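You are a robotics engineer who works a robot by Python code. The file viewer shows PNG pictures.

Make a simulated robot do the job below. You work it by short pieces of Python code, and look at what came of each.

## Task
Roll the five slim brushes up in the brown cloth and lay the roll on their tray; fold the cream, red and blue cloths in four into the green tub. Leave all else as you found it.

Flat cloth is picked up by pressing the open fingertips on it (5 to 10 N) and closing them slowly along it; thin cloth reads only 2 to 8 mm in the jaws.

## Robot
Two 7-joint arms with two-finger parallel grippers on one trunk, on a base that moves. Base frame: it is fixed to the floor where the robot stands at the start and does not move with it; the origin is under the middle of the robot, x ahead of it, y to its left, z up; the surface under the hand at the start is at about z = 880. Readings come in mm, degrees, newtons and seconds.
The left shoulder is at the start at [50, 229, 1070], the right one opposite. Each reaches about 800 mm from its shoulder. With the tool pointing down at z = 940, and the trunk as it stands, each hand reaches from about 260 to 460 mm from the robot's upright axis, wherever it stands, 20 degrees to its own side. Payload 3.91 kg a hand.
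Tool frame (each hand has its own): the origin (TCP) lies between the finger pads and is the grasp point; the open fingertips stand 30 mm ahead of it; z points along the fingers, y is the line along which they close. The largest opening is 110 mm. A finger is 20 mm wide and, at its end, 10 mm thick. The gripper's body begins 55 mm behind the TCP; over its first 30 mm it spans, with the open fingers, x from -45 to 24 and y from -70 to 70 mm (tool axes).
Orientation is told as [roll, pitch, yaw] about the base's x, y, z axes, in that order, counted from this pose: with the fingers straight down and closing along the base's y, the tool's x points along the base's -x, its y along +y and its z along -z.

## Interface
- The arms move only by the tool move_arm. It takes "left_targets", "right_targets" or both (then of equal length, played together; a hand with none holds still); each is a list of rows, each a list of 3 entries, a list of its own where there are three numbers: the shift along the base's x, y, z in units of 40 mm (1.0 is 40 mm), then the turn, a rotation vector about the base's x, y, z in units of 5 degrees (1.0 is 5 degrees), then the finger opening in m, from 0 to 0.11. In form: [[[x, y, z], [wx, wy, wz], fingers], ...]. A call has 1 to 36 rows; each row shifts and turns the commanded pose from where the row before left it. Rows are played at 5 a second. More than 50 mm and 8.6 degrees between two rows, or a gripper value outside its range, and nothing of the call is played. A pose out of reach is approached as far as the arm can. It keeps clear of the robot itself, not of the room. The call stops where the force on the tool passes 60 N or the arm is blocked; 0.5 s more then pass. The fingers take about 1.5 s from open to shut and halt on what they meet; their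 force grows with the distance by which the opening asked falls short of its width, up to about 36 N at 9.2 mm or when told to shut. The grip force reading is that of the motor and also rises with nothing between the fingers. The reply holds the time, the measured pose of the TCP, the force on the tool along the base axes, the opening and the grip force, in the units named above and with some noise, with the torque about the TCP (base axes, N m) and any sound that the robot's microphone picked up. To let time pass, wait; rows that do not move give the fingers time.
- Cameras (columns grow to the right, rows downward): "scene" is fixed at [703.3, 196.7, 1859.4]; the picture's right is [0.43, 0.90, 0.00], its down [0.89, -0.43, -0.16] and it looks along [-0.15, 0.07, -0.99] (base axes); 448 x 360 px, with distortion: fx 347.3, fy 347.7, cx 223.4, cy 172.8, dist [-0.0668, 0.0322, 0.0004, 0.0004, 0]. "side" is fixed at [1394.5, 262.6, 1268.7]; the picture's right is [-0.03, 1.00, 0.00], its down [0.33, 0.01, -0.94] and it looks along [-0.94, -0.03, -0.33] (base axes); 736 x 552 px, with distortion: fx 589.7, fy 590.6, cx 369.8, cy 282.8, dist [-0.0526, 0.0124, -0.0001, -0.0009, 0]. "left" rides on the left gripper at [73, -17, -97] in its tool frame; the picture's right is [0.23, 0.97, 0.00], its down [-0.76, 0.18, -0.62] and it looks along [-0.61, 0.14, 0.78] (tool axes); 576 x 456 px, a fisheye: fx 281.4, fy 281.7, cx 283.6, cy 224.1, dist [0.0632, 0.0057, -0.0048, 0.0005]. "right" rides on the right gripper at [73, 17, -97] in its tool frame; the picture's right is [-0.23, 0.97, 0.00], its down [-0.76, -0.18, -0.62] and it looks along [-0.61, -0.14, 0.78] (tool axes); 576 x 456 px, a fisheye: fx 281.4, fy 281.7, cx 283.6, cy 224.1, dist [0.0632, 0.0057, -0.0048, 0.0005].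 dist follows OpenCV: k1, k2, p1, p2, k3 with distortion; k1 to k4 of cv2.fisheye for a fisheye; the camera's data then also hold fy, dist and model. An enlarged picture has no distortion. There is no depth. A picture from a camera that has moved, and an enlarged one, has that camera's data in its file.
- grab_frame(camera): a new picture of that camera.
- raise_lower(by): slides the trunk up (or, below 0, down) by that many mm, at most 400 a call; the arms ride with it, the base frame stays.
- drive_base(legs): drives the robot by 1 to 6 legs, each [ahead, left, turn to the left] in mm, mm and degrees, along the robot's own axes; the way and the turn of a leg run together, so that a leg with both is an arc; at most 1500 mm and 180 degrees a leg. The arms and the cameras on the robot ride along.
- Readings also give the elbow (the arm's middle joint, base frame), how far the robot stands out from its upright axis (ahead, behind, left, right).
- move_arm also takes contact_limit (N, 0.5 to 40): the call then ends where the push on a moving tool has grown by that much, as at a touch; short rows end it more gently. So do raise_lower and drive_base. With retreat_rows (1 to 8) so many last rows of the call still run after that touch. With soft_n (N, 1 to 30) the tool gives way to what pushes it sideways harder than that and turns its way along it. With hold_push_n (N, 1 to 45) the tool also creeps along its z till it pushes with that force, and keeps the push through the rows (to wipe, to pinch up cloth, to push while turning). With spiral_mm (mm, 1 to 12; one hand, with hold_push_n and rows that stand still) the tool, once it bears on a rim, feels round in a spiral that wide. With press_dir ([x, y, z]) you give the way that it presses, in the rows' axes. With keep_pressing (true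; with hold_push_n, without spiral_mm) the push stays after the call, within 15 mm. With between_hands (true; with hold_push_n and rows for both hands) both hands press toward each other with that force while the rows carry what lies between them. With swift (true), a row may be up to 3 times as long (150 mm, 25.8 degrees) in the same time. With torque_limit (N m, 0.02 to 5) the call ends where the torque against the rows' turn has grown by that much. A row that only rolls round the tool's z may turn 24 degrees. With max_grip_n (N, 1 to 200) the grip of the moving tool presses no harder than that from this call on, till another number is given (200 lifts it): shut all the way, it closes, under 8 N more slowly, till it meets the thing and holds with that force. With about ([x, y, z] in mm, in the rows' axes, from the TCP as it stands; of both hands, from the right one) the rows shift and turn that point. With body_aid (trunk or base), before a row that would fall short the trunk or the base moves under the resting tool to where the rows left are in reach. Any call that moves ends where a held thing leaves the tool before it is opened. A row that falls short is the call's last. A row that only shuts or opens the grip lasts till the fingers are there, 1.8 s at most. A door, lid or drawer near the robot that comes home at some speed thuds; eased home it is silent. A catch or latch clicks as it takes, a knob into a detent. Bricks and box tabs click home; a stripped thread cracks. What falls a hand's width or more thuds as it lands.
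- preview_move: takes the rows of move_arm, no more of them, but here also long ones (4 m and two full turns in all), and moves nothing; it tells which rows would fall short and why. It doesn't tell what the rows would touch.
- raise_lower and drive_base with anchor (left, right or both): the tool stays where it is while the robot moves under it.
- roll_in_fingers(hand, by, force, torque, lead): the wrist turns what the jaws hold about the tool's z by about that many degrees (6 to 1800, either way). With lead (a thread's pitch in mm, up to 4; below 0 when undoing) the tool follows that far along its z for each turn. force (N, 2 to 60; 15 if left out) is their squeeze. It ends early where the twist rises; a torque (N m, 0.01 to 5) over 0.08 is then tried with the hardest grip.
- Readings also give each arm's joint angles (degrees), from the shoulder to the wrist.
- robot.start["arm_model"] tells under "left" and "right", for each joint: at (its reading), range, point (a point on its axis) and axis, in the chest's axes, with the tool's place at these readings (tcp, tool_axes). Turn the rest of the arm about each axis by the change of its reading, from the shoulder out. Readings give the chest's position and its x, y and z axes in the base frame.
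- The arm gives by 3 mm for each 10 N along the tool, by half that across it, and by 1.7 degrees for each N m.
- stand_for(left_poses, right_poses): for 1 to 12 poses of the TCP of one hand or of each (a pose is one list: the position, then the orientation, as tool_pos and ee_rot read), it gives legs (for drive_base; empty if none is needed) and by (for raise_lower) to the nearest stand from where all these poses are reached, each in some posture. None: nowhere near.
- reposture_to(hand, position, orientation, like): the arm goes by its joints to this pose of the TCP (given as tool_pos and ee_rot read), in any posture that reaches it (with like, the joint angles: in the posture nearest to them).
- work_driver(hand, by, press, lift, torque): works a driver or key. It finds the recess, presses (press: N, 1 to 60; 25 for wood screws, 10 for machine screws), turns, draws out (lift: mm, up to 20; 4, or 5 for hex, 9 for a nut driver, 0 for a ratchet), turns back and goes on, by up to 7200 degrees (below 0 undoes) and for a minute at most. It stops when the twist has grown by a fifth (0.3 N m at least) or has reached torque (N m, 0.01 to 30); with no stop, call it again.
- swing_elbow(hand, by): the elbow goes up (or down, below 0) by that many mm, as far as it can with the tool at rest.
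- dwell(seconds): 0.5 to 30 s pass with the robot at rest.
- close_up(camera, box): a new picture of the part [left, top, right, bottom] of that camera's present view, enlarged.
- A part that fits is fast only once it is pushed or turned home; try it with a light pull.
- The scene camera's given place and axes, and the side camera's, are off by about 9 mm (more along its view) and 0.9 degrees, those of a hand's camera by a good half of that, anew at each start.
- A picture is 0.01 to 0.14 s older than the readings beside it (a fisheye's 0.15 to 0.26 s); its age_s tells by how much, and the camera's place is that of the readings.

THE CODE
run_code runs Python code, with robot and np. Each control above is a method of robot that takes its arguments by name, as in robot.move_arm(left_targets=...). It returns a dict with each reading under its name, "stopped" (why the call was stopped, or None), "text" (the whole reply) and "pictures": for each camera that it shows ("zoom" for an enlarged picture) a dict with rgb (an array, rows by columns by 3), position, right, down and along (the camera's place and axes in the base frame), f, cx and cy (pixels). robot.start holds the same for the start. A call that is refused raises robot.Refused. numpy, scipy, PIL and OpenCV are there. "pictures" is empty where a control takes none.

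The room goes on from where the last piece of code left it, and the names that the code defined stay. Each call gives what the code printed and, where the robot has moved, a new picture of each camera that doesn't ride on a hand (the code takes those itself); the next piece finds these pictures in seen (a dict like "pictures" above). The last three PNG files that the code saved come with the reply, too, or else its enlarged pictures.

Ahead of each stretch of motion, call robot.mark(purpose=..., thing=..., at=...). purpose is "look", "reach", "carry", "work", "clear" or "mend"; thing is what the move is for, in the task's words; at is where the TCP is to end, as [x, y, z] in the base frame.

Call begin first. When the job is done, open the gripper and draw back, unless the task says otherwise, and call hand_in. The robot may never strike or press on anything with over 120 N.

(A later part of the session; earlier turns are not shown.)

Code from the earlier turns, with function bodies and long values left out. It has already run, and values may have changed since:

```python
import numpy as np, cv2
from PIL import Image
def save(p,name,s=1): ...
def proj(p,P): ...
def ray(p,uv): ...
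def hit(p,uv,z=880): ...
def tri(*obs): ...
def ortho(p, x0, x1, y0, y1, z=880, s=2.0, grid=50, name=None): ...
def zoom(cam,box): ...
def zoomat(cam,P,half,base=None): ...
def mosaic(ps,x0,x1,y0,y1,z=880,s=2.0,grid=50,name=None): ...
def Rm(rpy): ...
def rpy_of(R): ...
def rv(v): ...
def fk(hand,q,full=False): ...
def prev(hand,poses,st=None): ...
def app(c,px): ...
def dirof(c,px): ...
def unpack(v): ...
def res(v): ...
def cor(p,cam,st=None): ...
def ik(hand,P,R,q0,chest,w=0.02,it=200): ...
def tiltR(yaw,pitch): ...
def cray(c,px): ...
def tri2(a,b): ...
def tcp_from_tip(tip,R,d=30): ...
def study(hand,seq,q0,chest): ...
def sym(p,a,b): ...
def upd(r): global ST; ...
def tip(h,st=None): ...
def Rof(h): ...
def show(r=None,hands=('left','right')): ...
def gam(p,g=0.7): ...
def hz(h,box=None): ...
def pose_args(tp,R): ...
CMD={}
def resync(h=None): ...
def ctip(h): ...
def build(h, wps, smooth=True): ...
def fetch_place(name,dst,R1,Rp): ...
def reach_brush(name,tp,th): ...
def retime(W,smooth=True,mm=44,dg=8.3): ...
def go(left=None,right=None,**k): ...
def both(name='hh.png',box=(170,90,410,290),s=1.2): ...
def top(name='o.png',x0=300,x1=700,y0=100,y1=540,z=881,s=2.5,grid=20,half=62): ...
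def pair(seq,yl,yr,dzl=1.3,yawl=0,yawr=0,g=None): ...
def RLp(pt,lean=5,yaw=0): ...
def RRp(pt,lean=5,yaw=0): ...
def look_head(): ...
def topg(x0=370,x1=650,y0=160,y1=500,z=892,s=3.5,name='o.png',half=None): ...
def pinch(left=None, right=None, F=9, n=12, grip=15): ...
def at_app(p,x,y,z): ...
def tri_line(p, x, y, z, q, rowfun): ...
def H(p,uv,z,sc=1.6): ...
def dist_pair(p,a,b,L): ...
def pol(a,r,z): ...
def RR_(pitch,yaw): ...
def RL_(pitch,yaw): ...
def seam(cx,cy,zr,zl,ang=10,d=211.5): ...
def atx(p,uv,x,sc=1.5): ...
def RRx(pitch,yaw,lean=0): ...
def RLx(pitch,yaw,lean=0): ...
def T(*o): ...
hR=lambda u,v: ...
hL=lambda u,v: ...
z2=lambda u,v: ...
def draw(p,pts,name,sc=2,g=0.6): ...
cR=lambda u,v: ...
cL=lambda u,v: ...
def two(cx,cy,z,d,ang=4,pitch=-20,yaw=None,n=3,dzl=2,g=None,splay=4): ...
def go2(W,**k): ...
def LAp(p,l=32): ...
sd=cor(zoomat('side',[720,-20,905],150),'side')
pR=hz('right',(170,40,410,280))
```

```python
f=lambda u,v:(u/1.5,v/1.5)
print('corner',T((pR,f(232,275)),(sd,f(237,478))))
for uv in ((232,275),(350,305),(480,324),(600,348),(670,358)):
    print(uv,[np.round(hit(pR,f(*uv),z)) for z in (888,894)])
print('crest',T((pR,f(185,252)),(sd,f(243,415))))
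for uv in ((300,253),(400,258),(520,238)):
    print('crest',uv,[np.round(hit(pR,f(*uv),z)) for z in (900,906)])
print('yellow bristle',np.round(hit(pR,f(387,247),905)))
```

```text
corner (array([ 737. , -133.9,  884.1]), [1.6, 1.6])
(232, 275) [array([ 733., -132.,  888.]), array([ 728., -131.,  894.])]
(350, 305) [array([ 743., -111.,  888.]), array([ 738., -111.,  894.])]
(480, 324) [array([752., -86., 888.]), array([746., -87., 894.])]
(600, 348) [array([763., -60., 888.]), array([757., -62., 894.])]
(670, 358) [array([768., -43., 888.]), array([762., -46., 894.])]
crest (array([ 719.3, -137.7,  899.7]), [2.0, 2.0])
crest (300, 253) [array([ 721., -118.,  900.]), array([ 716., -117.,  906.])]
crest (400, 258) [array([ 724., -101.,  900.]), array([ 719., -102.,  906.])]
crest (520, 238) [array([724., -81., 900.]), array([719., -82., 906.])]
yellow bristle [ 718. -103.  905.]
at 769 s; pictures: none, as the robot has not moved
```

```python
robot.mark(purpose='reach',thing='far right corner of the brown cloth',at=[728,-106,916])
RA=RR_(-26,-10)
r=go(right=[([748,-108,905],RA,38,3),([741.5,-108.5,889.5],RA,38,3)])
r=go(right=[(None,None,38,2)],hold_push_n=5,press_dir=[0,0,-1],check=False)
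CMD['right'][2]=38
r=go(right=[(ctip('right')+[0,-2,0],None,0,5),(None,None,0,1)],hold_push_n=5,press_dir=[0,0,-1],check=False,smooth=False)
sd=cor(zoomat('side',[720,-20,905],150),'side'); save(sd,'z1.png',1.5)
```

```text
t 771.0 stopped: None {}
  right tip [ 741.7 -110.2  889.4] rot [-0.2, -26.1, -10.2] F [0.1, -0.1, -0.4] gap 37.2 grip 0.1 q [ 84   7 -97  43  71 -64  53]
t 771.6 stopped: None {}
  right tip [ 741.8 -110.   888.1] rot [-0.1, -26.2, -10.2] F [-0.4, -0.6, 4.4] gap 37.2 grip 0.1 q [ 84   7 -97  43  70 -63  53]
t 774.0 stopped: None {}
  right tip [ 742.1 -110.6  888.2] rot [0.0, -26.1, -10.0] F [0.3, 1.1, 4.7] gap 2.0 grip 24.9 q [ 84   7 -97  43  71 -63  53]
at 774 s; pictures: scene, side, z1.png
```

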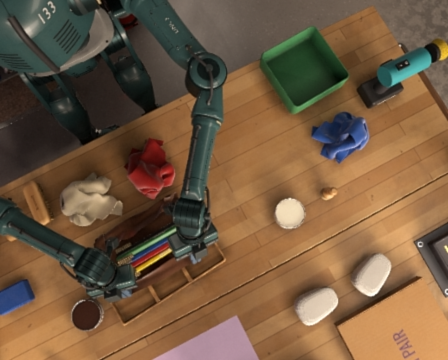

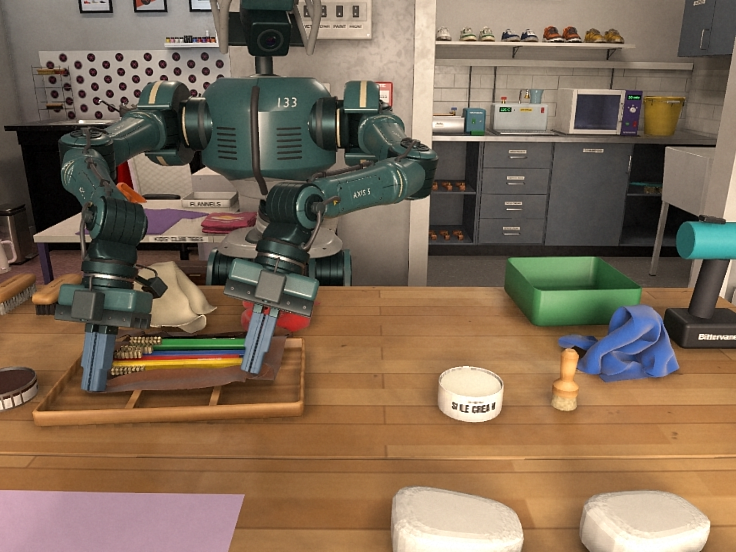

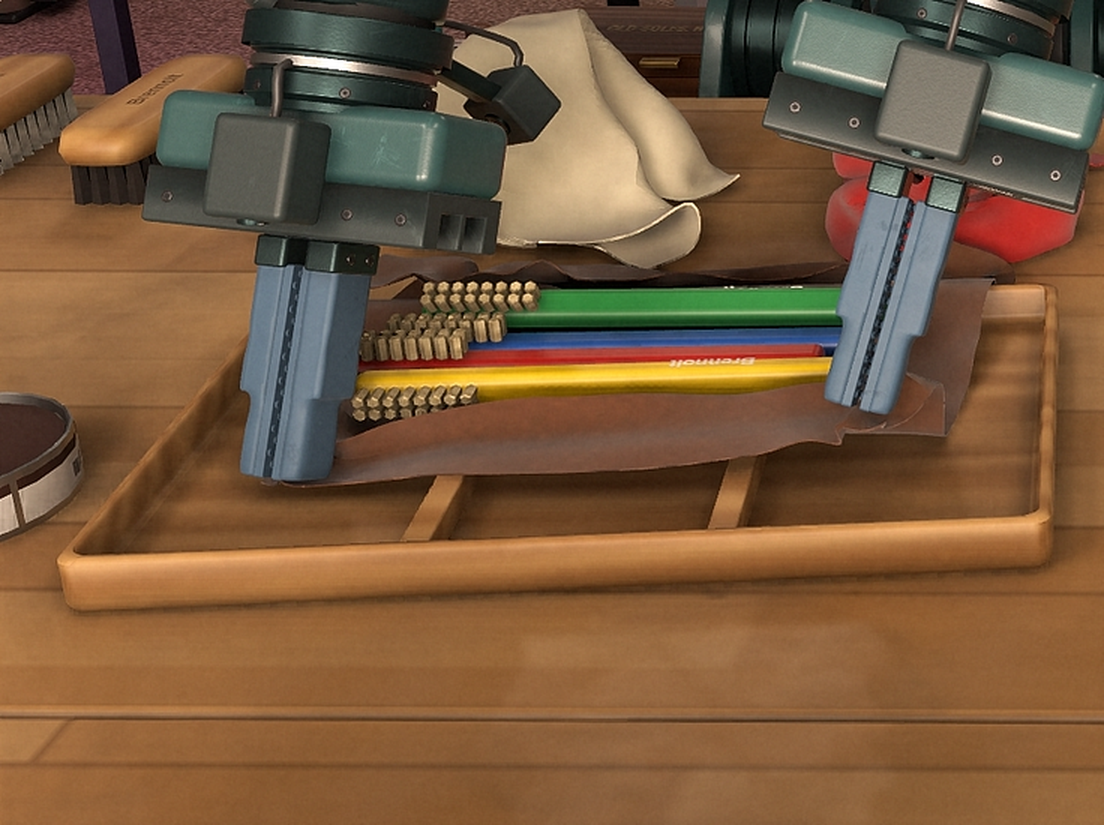

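```python
robot.mark(purpose='work',thing='brown cloth: wrap the far edge over the brushes',at=[738,-108,1030])
resync(); CMD['right'][2]=0; CMD['left'][2]=0
r=go(right=[([758,-108,918],RR_(-29,-3),0,3),([766,-108,958],RR_(-32,4),0,3),([752,-108,1004],RR_(-34,6),0,5)],
     left=[([745,94,928],LAp(-28,10),0,3),([748,96,957],LAp(-30,5),0,3),([734,96,1002],LAp(-33,0),0,5)])
sd=cor(zoomat('side',[700,-10,935],150),'side'); save(sd,'z1.png',1.5)
pR,pL=both(box=(60,0,520,260))
topg(540,820,-190,190,900,2.6)
```

```text
t 776.7 stopped: None {}
  left tip [ 734.    95.7 1000.9] rot [0.1, -33.1, -0.2] F [-0.1, -2.0, -0.4] gap 1.4 grip 35.9 q [ 90  17 -87  63  64 -70  49]
  right tip [ 751.6 -107.7 1000.5] rot [0.2, -34.1, 5.5] F [-0.4, 2.4, -0.9] gap 1.9 grip 25.1 q [ 93  17 -93  58  72 -62  42]
at 778 s; pictures: scene, side, z1.png, hh.png, o.png
```

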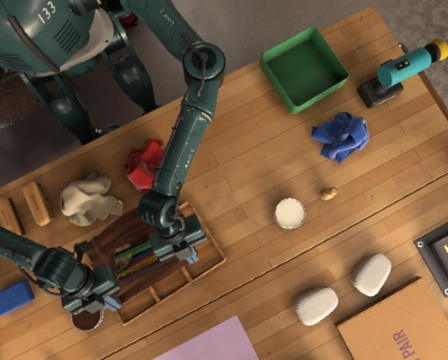

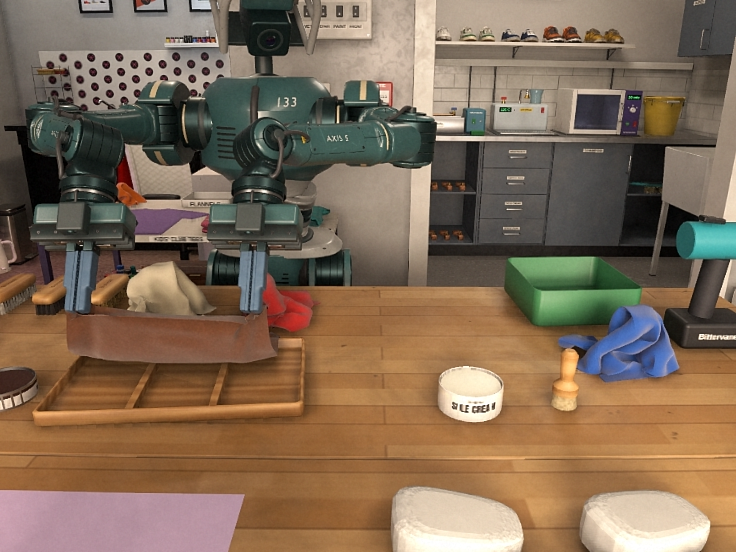

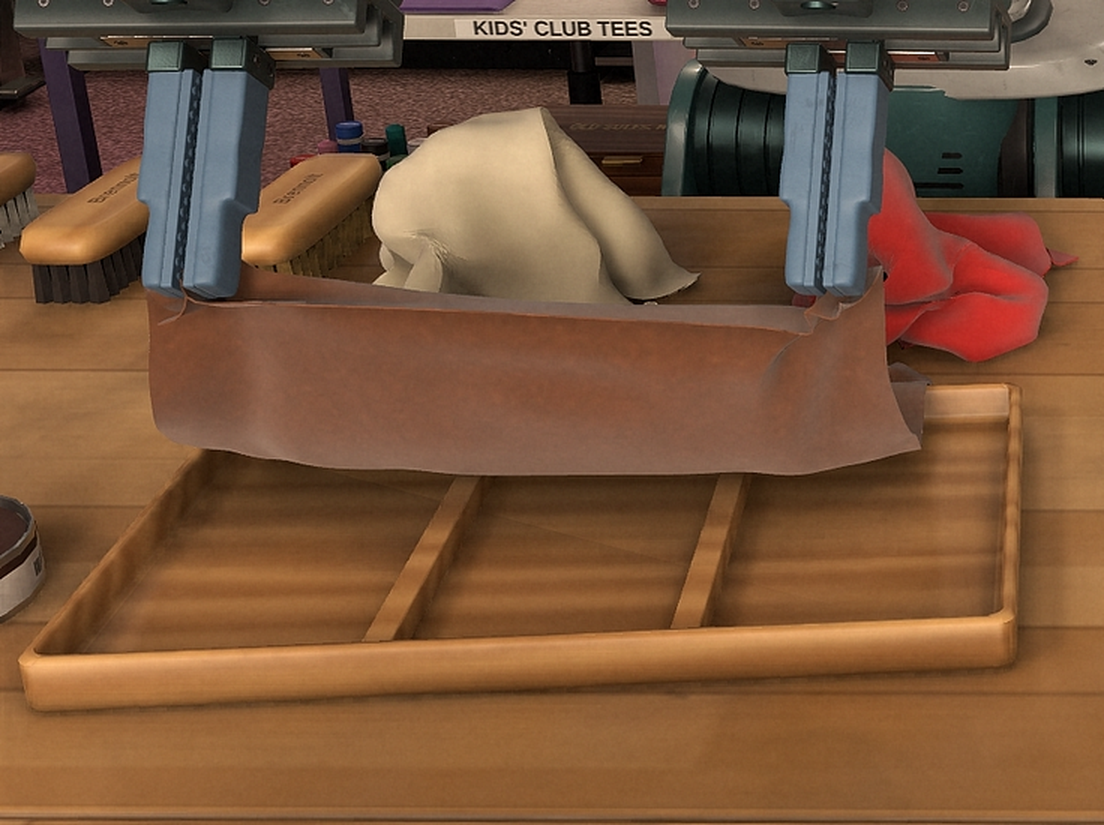

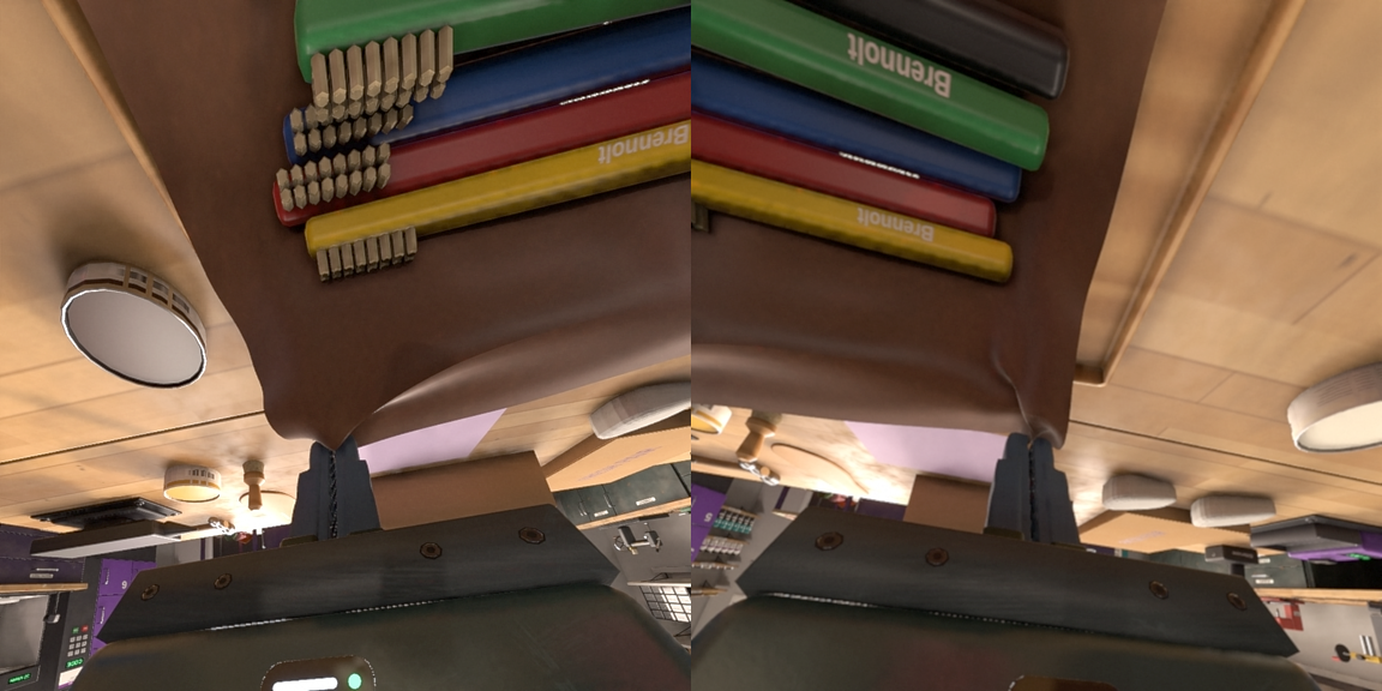

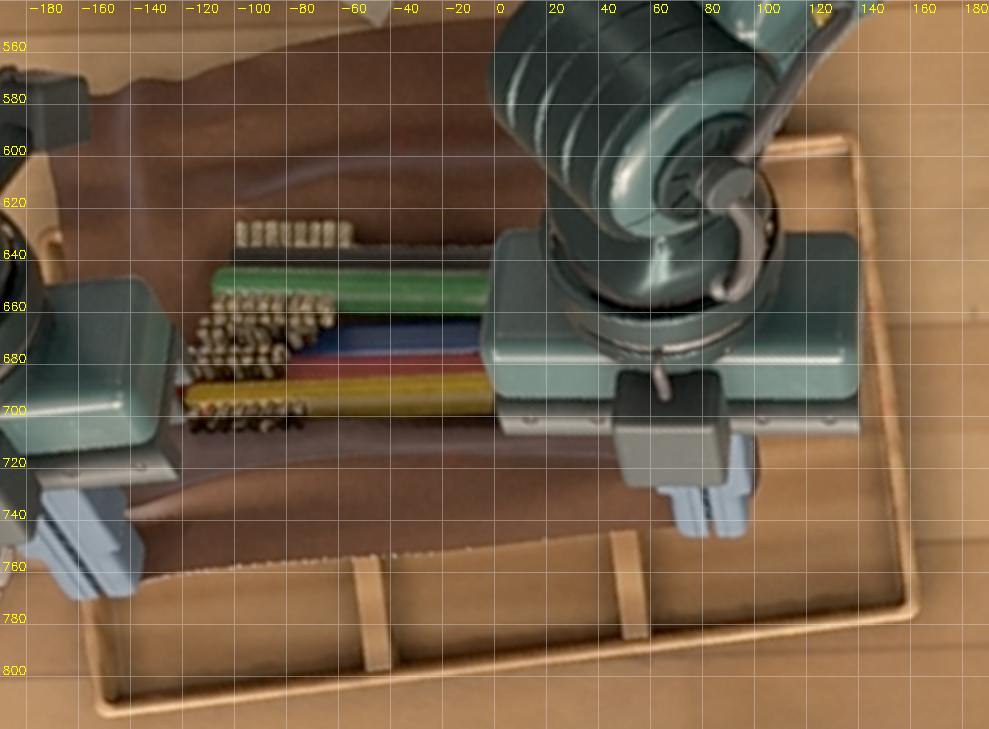

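```python
sc=cor(zoomat('scene',[660,-20,910],170),'scene')
im=Image.fromarray(gam(sc,0.6)); print(im.size); im.resize((im.width*2,im.height*2),Image.LANCZOS).save('z1.png')
aR=hz('right'); aL=hz('left')
im=Image.fromarray(np.hstack([gam(aR,0.55),gam(aL,0.55)])); im.resize((int(im.width*1.3),int(im.height*1.3)),Image.LANCZOS).save('hh.png')
print(aR['position'],aL['position'])
```

```text
(448, 358)
[ 617.6 -108.6 1069.1] [ 605.9   78.  1071.3]
at 780 s; pictures: z1.png, hh.png
```

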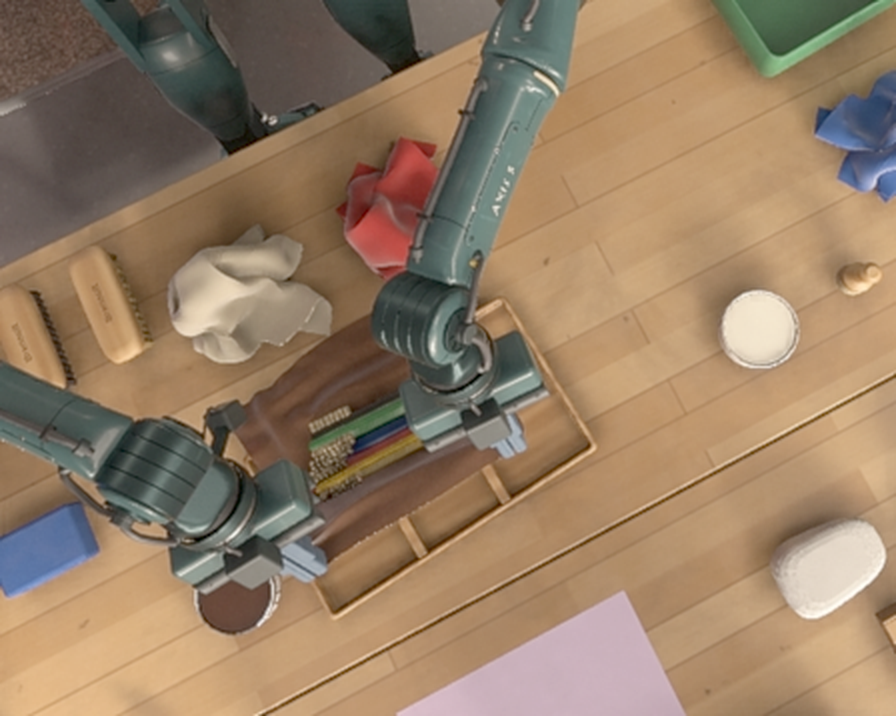

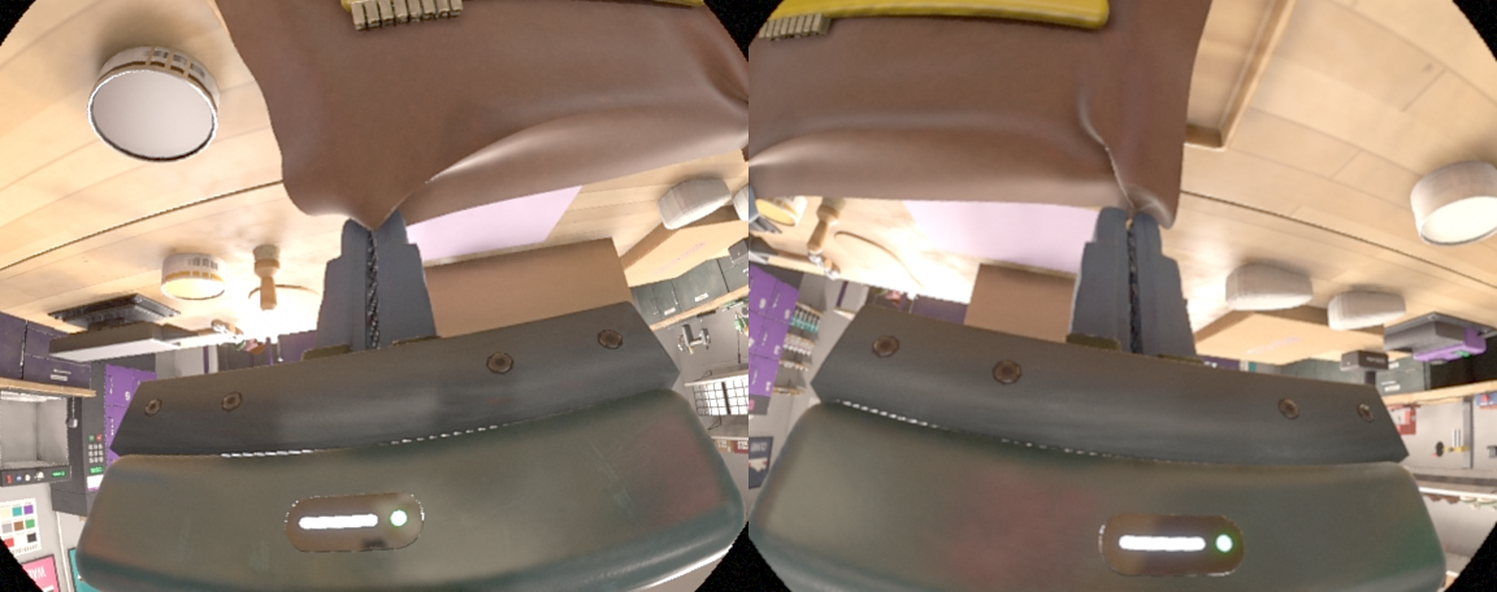

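```python
def atX(p,uv,x):
    d=ray(p,uv); t=(x-p['position'][0])/d[0]; return np.round(p['position']+t*d)
print('yellow head',atX(pR,hR(360,228),693),'yellow end',atX(pL,hL(1000,262),692))
print('red',atX(pR,hR(330,205),684),'blue',atX(pR,hR(450,110),671),'green',atX(pR,hR(340,20),652))
print('black end',atX(pL,hL(1050,60),643),'green end',atX(pL,hL(1035,140),655))
print('front fold side view',[np.round(hit(sd,f(600,473),z)) for z in (900,915,930)])
print('side edge R',[np.round(hit(pR,hR(*uv),z)) for uv,z in (((75,0),900),((160,190),925),((240,340),965))])
print('side edge L',[np.round(hit(pL,hL(*uv),z)) for uv,z in (((1165,0),900),((1125,170),925),((1085,300),965))])
```

```text
yellow head [693. -82. 929.] yellow end [692.  65. 928.]
red [684. -94. 929.] blue [671. -48. 917.] green [652. -86. 910.]
black end [643.  73. 907.] green end [655.  73. 923.]
front fold side view [array([680.,  -7., 900.]), array([709.,   4., 915.]), array([738.,  15., 930.])]
side edge R [array([ 642., -161.,  900.]), array([ 672., -156.,  925.]), array([ 704., -141.,  965.])]
side edge L [array([628., 104., 900.]), array([654., 106., 925.]), array([674., 102., 965.])]
at 780 s; pictures: none, as the robot has not moved
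```

```python
resync(); CMD['right'][2]=0; CMD['left'][2]=0
def two2(cx,z,pitch,n,ang=3,cy=-7,d=205):
    a=np.radians(ang); u=np.array([-np.sin(a),np.cos(a),0]); c=np.array([cx,cy,z],float)
    return (c-u*d/2,RR_(pitch,ang+2),0,n),(c+u*d/2+[0,0,1],RR_(pitch,ang-2),0,n)
r=go2([two2(708,1006,-38,3,ang=4),two2(672,998,-42,4)])
sd=cor(zoomat('side',[680,-10,935],150),'side'); save(sd,'z1.png',1.5)
pR,pL=both(box=(60,0,520,300))
```

```text
t 781.5 stopped: None {}
  left tip [667.6  95.1 999.7] rot [-0.1, -41.8, 1.3] F [0.7, -2.0, -0.4] gap 1.4 grip 36.3 q [ 89  28 -90  92  50 -73  71]
  right tip [ 677.8 -109.9  999.2] rot [-0.4, -42.0, 5.5] F [0.3, 2.0, -0.7] gap 1.9 grip 24.9 q [ 94  30 -97  91  56 -64  66]
at 781 s; pictures: scene, side, z1.png, hh.png
```

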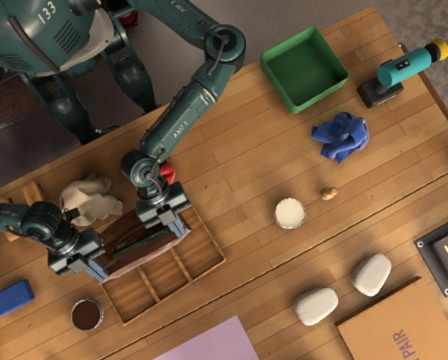

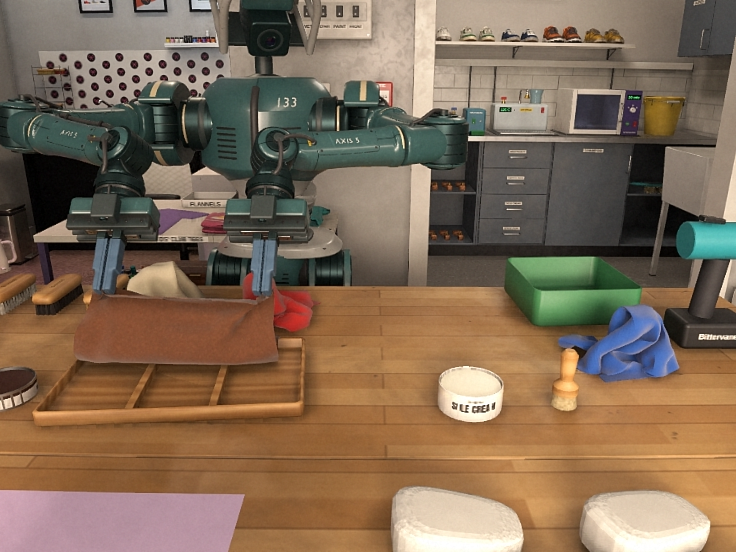

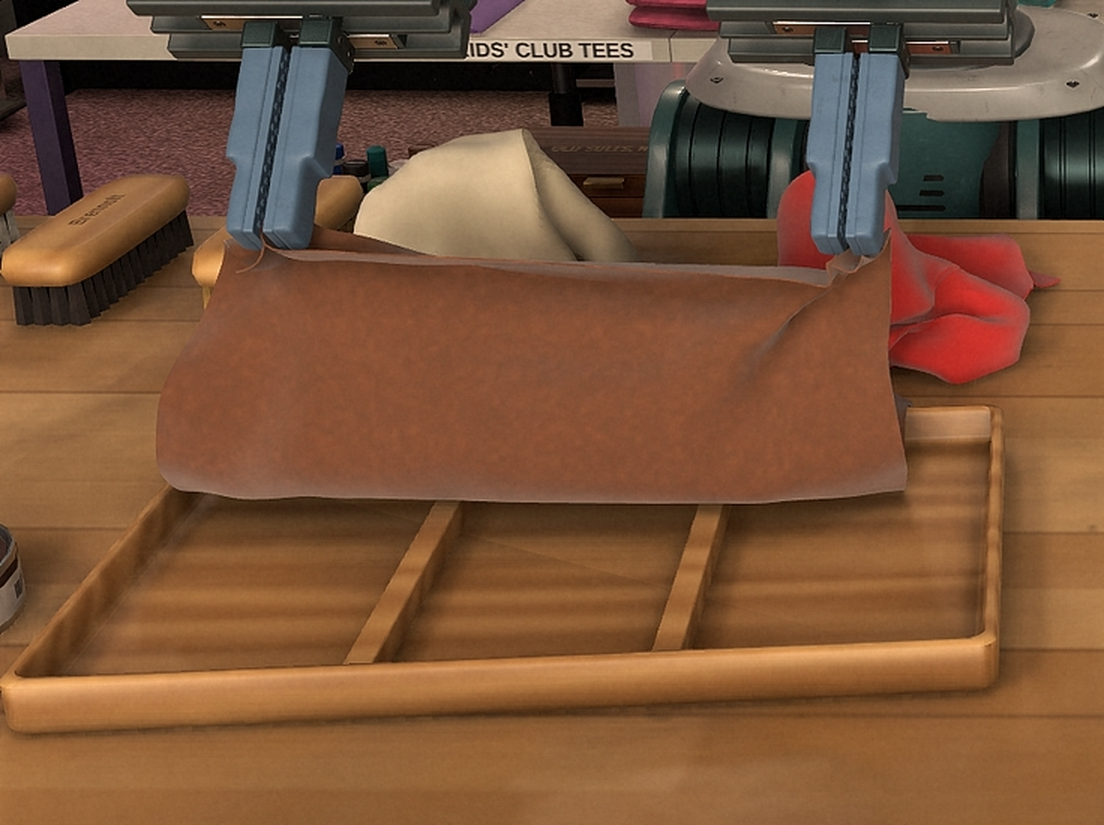

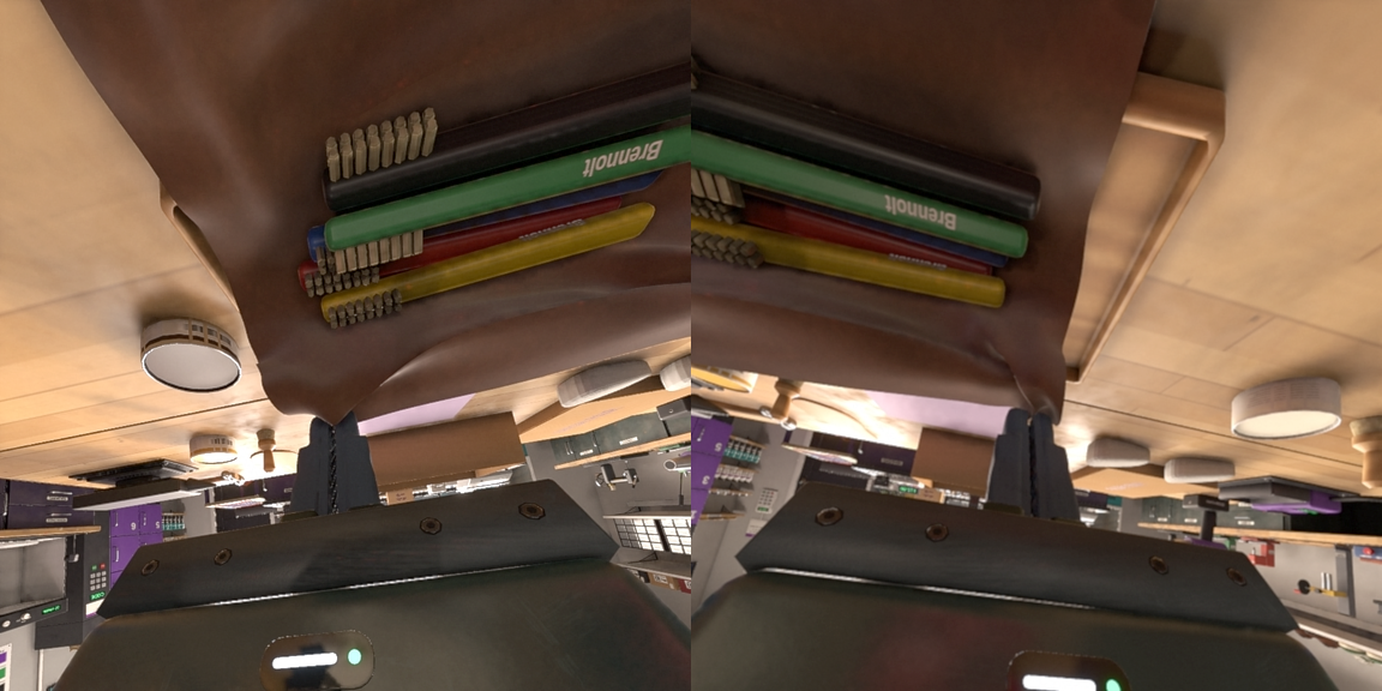

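```python
print('yellow end',T((pR,hR(650,212)),(pL,hL(1003,292))))
for n,p,uv in (('black head',pR,hR(335,195)),('black bristle',pR,hR(380,125)),('black mid',pR,hR(600,115)),('black end',pL,hL(1030,197)),('green end',pL,hL(1020,240)),('green head',pR,hR(335,232))):
    print(n,[np.round(hit(p,uv,z)) for z in (903,912,920)])
print('fold',[np.round(hit(sd,f(600,503),z)) for z in (898,903,908)])
print('rim L',np.round(hit(pL,hL(1140,78),899)),np.round(hit(pL,hL(1222,92),899)))
topg(520,800,-190,190,900,2.6)
```

```text
yellow end (array([664.4,  69.3, 922.3]), [2.5, 2.5])
black head [array([637., -92., 903.]), array([631., -93., 912.]), array([625., -94., 920.])]
black bristle [array([618., -73., 903.]), array([612., -75., 912.]), array([608., -77., 920.])]
black mid [array([630.,  20., 903.]), array([624.,  12., 912.]), array([619.,   5., 920.])]
black end [array([632.,  74., 903.]), array([625.,  74., 912.]), array([620.,  74., 920.])]
green end [array([652.,  73., 903.]), array([645.,  73., 912.]), array([638.,  73., 920.])]
green head [array([654., -93., 903.]), array([646., -94., 912.]), array([640., -95., 920.])]
fold [array([683.,   1., 898.]), array([692.,   4., 903.]), array([702.,   8., 908.])]
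rim L [591. 103. 899.] [587. 131. 899.]
at 781 s; pictures: o.png
```

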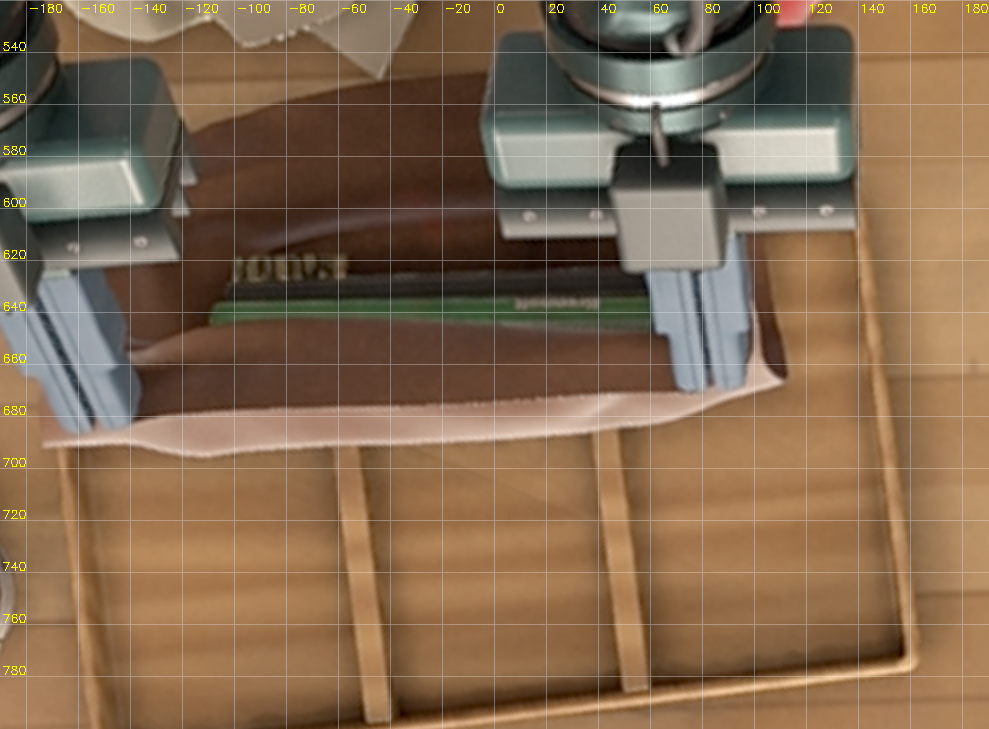

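```python
r=go2([two2(648,975,-43,3,cy=-5),two2(634,942,-43,4,cy=-3)])
sd=cor(zoomat('side',[660,-10,925],150),'side'); save(sd,'z1.png',1.5)
pR,pL=both(box=(60,0,520,300))
topg(520,800,-190,190,915,2.6)
```

```text
t 783.4 stopped: None {}
  left tip [629.3  99.1 944. ] rot [-0.1, -42.6, 1.3] F [0.2, -2.3, 0.1] gap 1.4 grip 36.1 q [ 84  32 -94 101  42 -73  80]
  right tip [ 639.5 -106.4  942.2] rot [-0.1, -43.0, 5.3] F [0.3, 2.4, -0.3] gap 1.9 grip 25.2 q [  89   32 -101  100   44  -64   77]
at 783 s; pictures: scene, side, z1.png, hh.png, o.png
```

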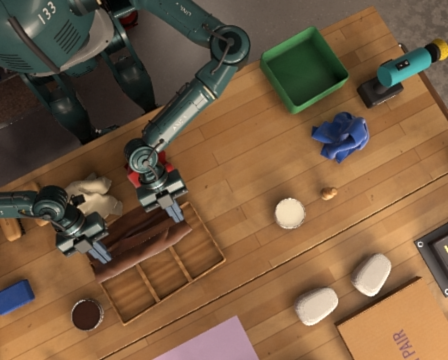

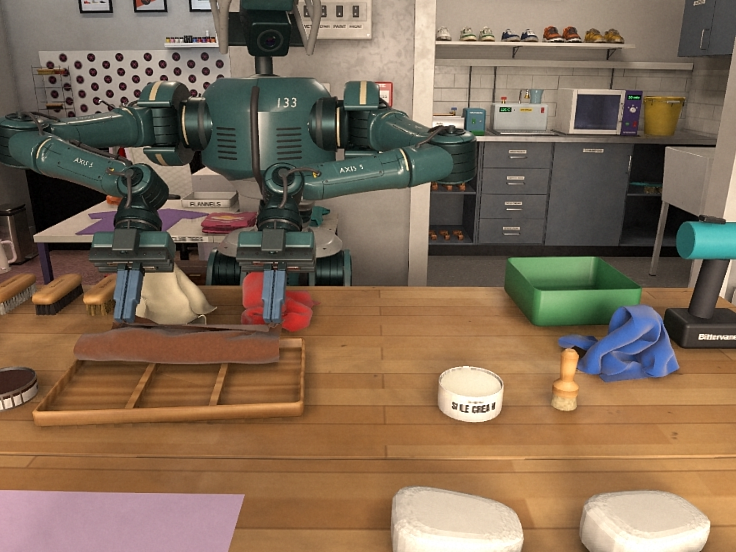

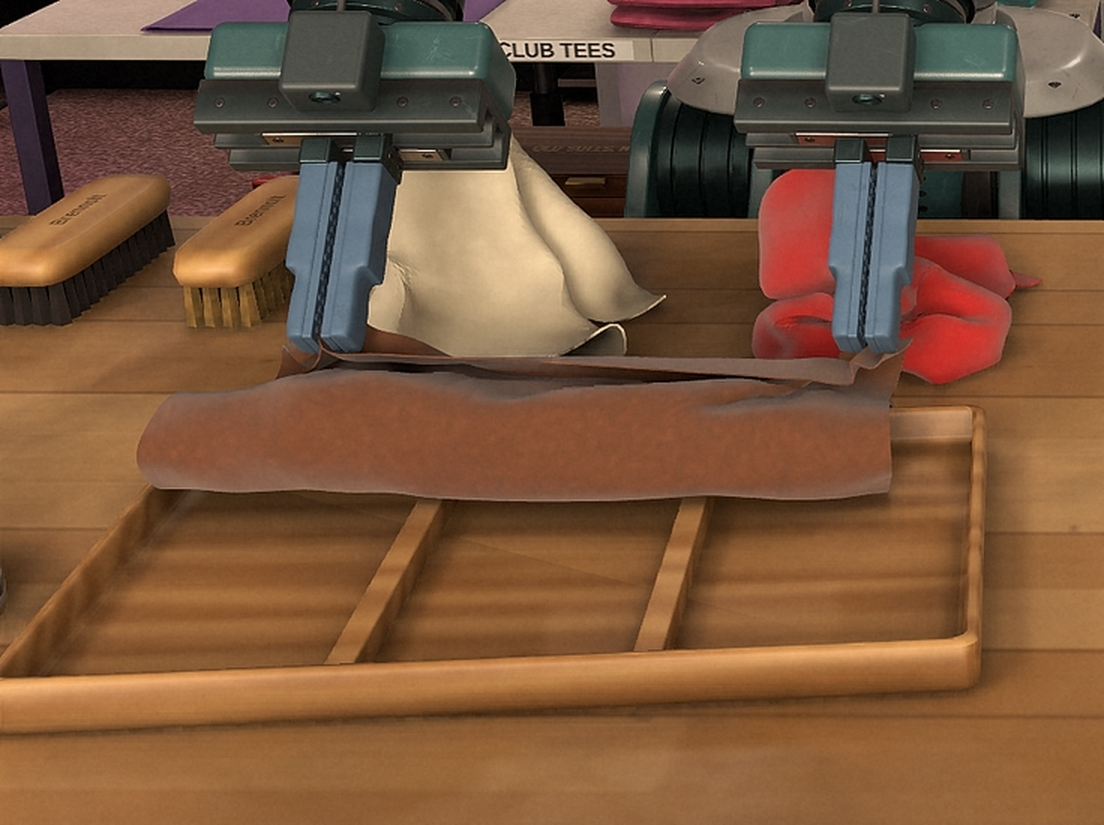

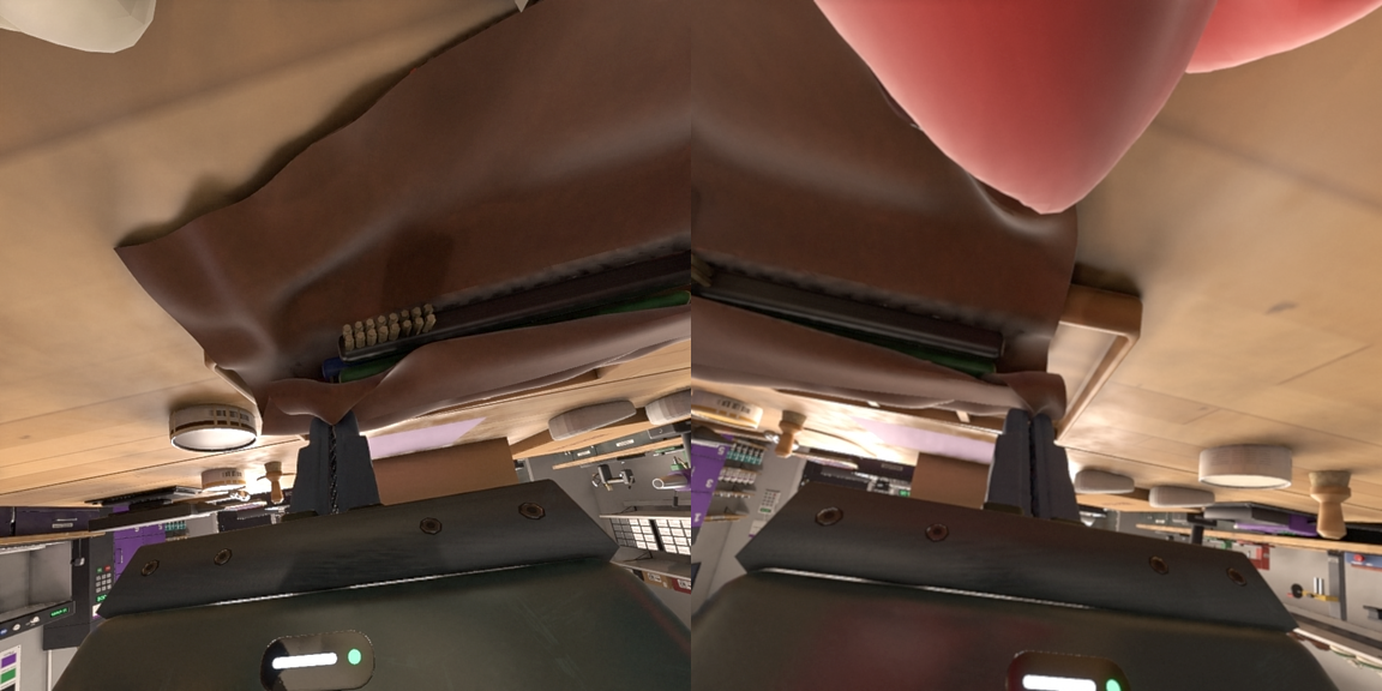

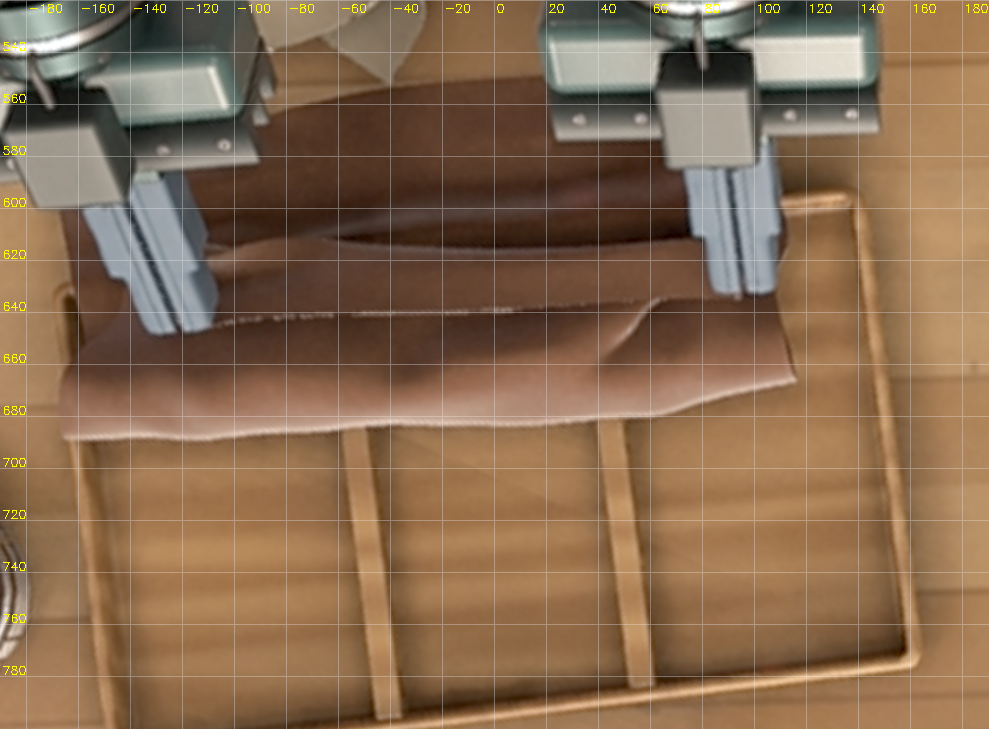

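```python
r=go(right=[([660,-112,944],RR_(-43,6),0,3),([660,-112,944],RR_(-43,6),24,1)],left=[([642,93,942],RR_(-43,2),0,3),([642,93,942],RR_(-43,2),24,1)])
robot.mark(purpose='reach',thing='near corners of the brown cloth',at=[580,-145,975])
r=go(right=[([640,-118,962],RR_(-36,10),30,3),([592,-143,950],RR_(-22,22),40,4)],left=[([622,92,960],RR_(-36,-4),30,3),([568,84,950],RR_(-18,-15),40,4)])
sd=cor(zoomat('side',[640,-20,915],160),'side'); save(sd,'z1.png',1.5)
pR,pL=both(box=(130,20,450,290))
topg(500,780,-200,180,900,2.6)
```

```text
t 784.8 stopped: None {}
  left tip [642.2  93.6 942.7] rot [0.1, -42.9, 2.1] F [-0.2, 0.7, -0.1] gap 24.5 grip 0.1 q [ 84  29 -94  98  41 -72  80]
  right tip [ 660.3 -113.8  944. ] rot [-0.5, -42.7, 6.6] F [0.3, -1.0, -0.2] gap 24.0 grip 0.1 q [  89   32 -100   95   47  -60   72]
t 786.9 stopped: None {}
  left tip [568.5  84.6 950.7] rot [0.3, -17.8, -15.2] F [-0.4, 1.0, -0.4] gap 40.8 grip 0.1 q [ 88  31 -90  97  74 -79  52]
  right tip [ 591.9 -144.   950.4] rot [-0.2, -21.9, 22.3] F [0.2, -0.3, -0.2] gap 41.0 grip 0.0 q [  95   39 -100   98   79  -65   40]
at 787 s; pictures: scene, side, z1.png, hh.png, o.png
```

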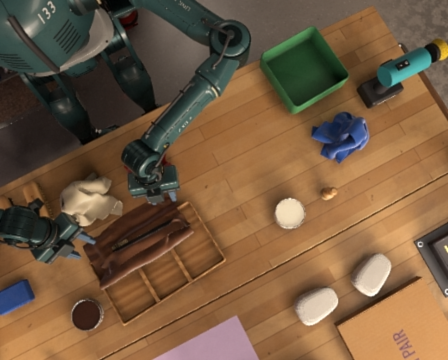

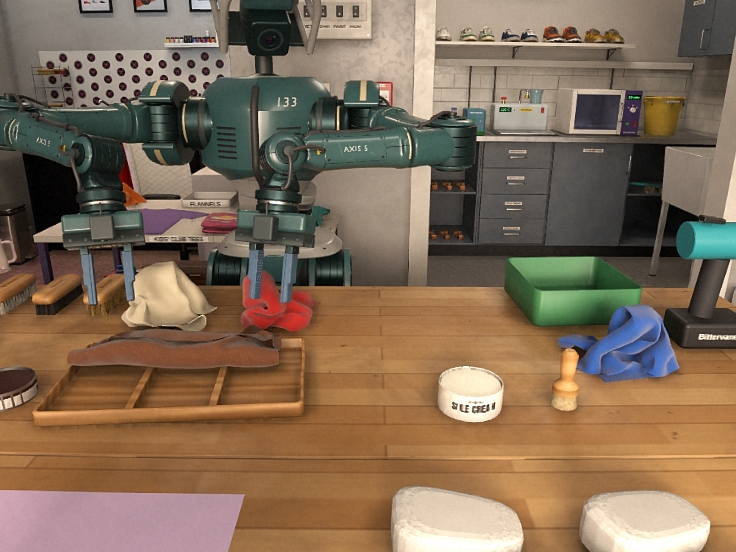

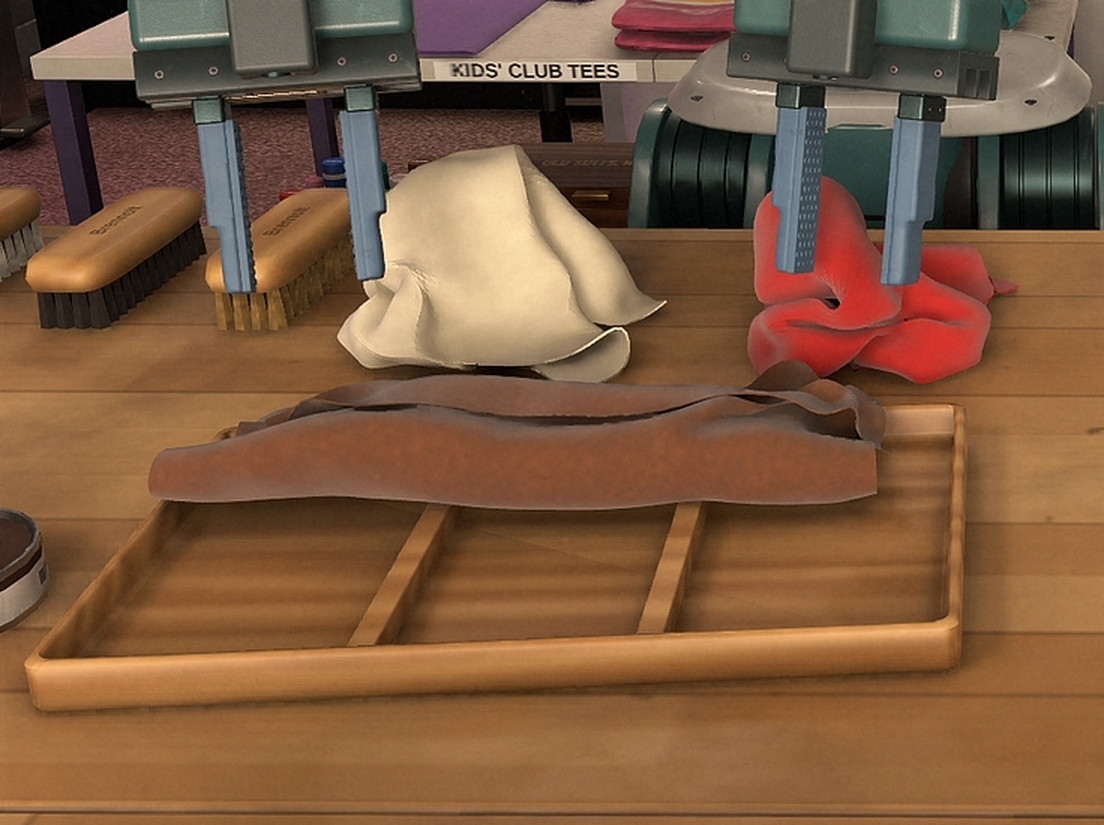

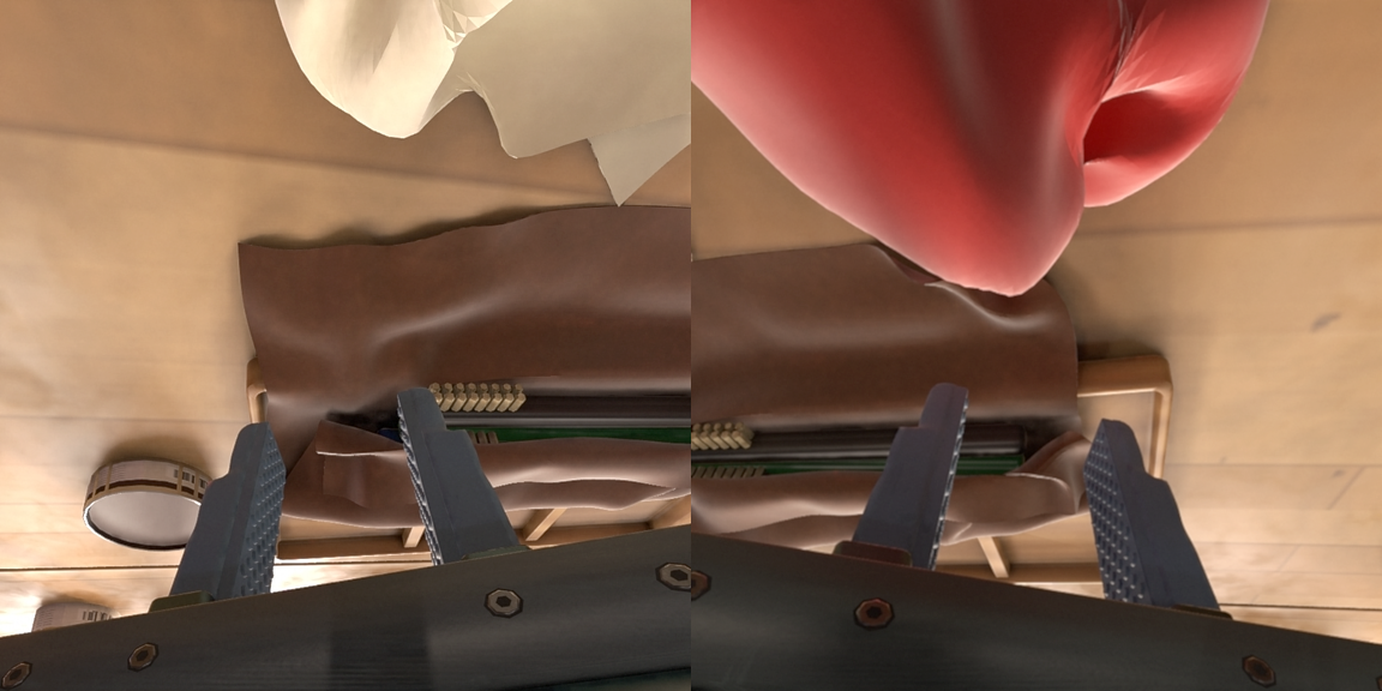

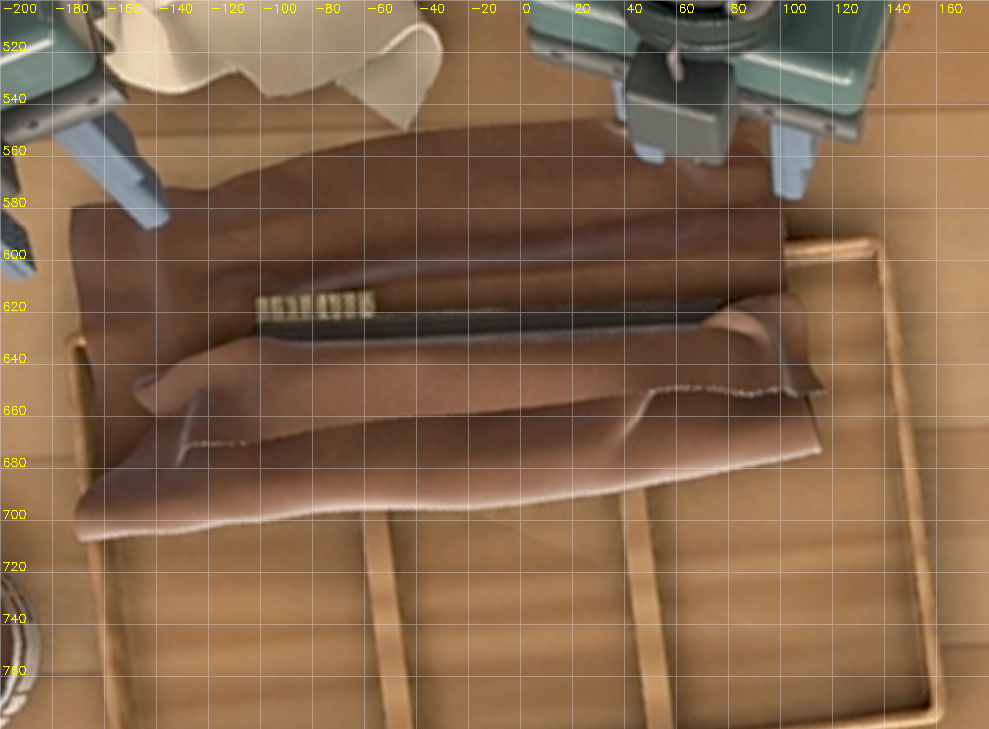

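```python
r=robot.dwell(seconds=3); upd(r)
pR,pL=both(box=(130,20,450,290))
print('R corner',np.round(hit(pR,hR(238,243),881)),[np.round(hit(pR,hR(*uv),881)) for uv in ((300,247),(380,243),(450,230))],'side',np.round(hit(pR,hR(243,300),884)))
print('L',[np.round(hit(pL,hL(*uv),881)) for uv in ((700,259),(800,250),(870,243),(1050,285),(1075,325))])
topg(500,780,-200,180,900,2.6)
sd=cor(zoomat('side',[560,70,900],70),'side'); save(sd,'z1.png',1.2)
```

```text
R corner [ 576. -175.  881.] [array([ 575., -154.,  881.]), array([ 570., -125.,  881.]), array([ 563., -101.,  881.])] side [ 596. -173.  884.]
L [array([550., -46., 881.]), array([547.,  -5., 881.]), array([545.,  23., 881.]), array([562.,  89., 881.]), array([579.,  99., 881.])]
at 790 s; pictures: scene, side, hh.png, o.png, z1.png
```

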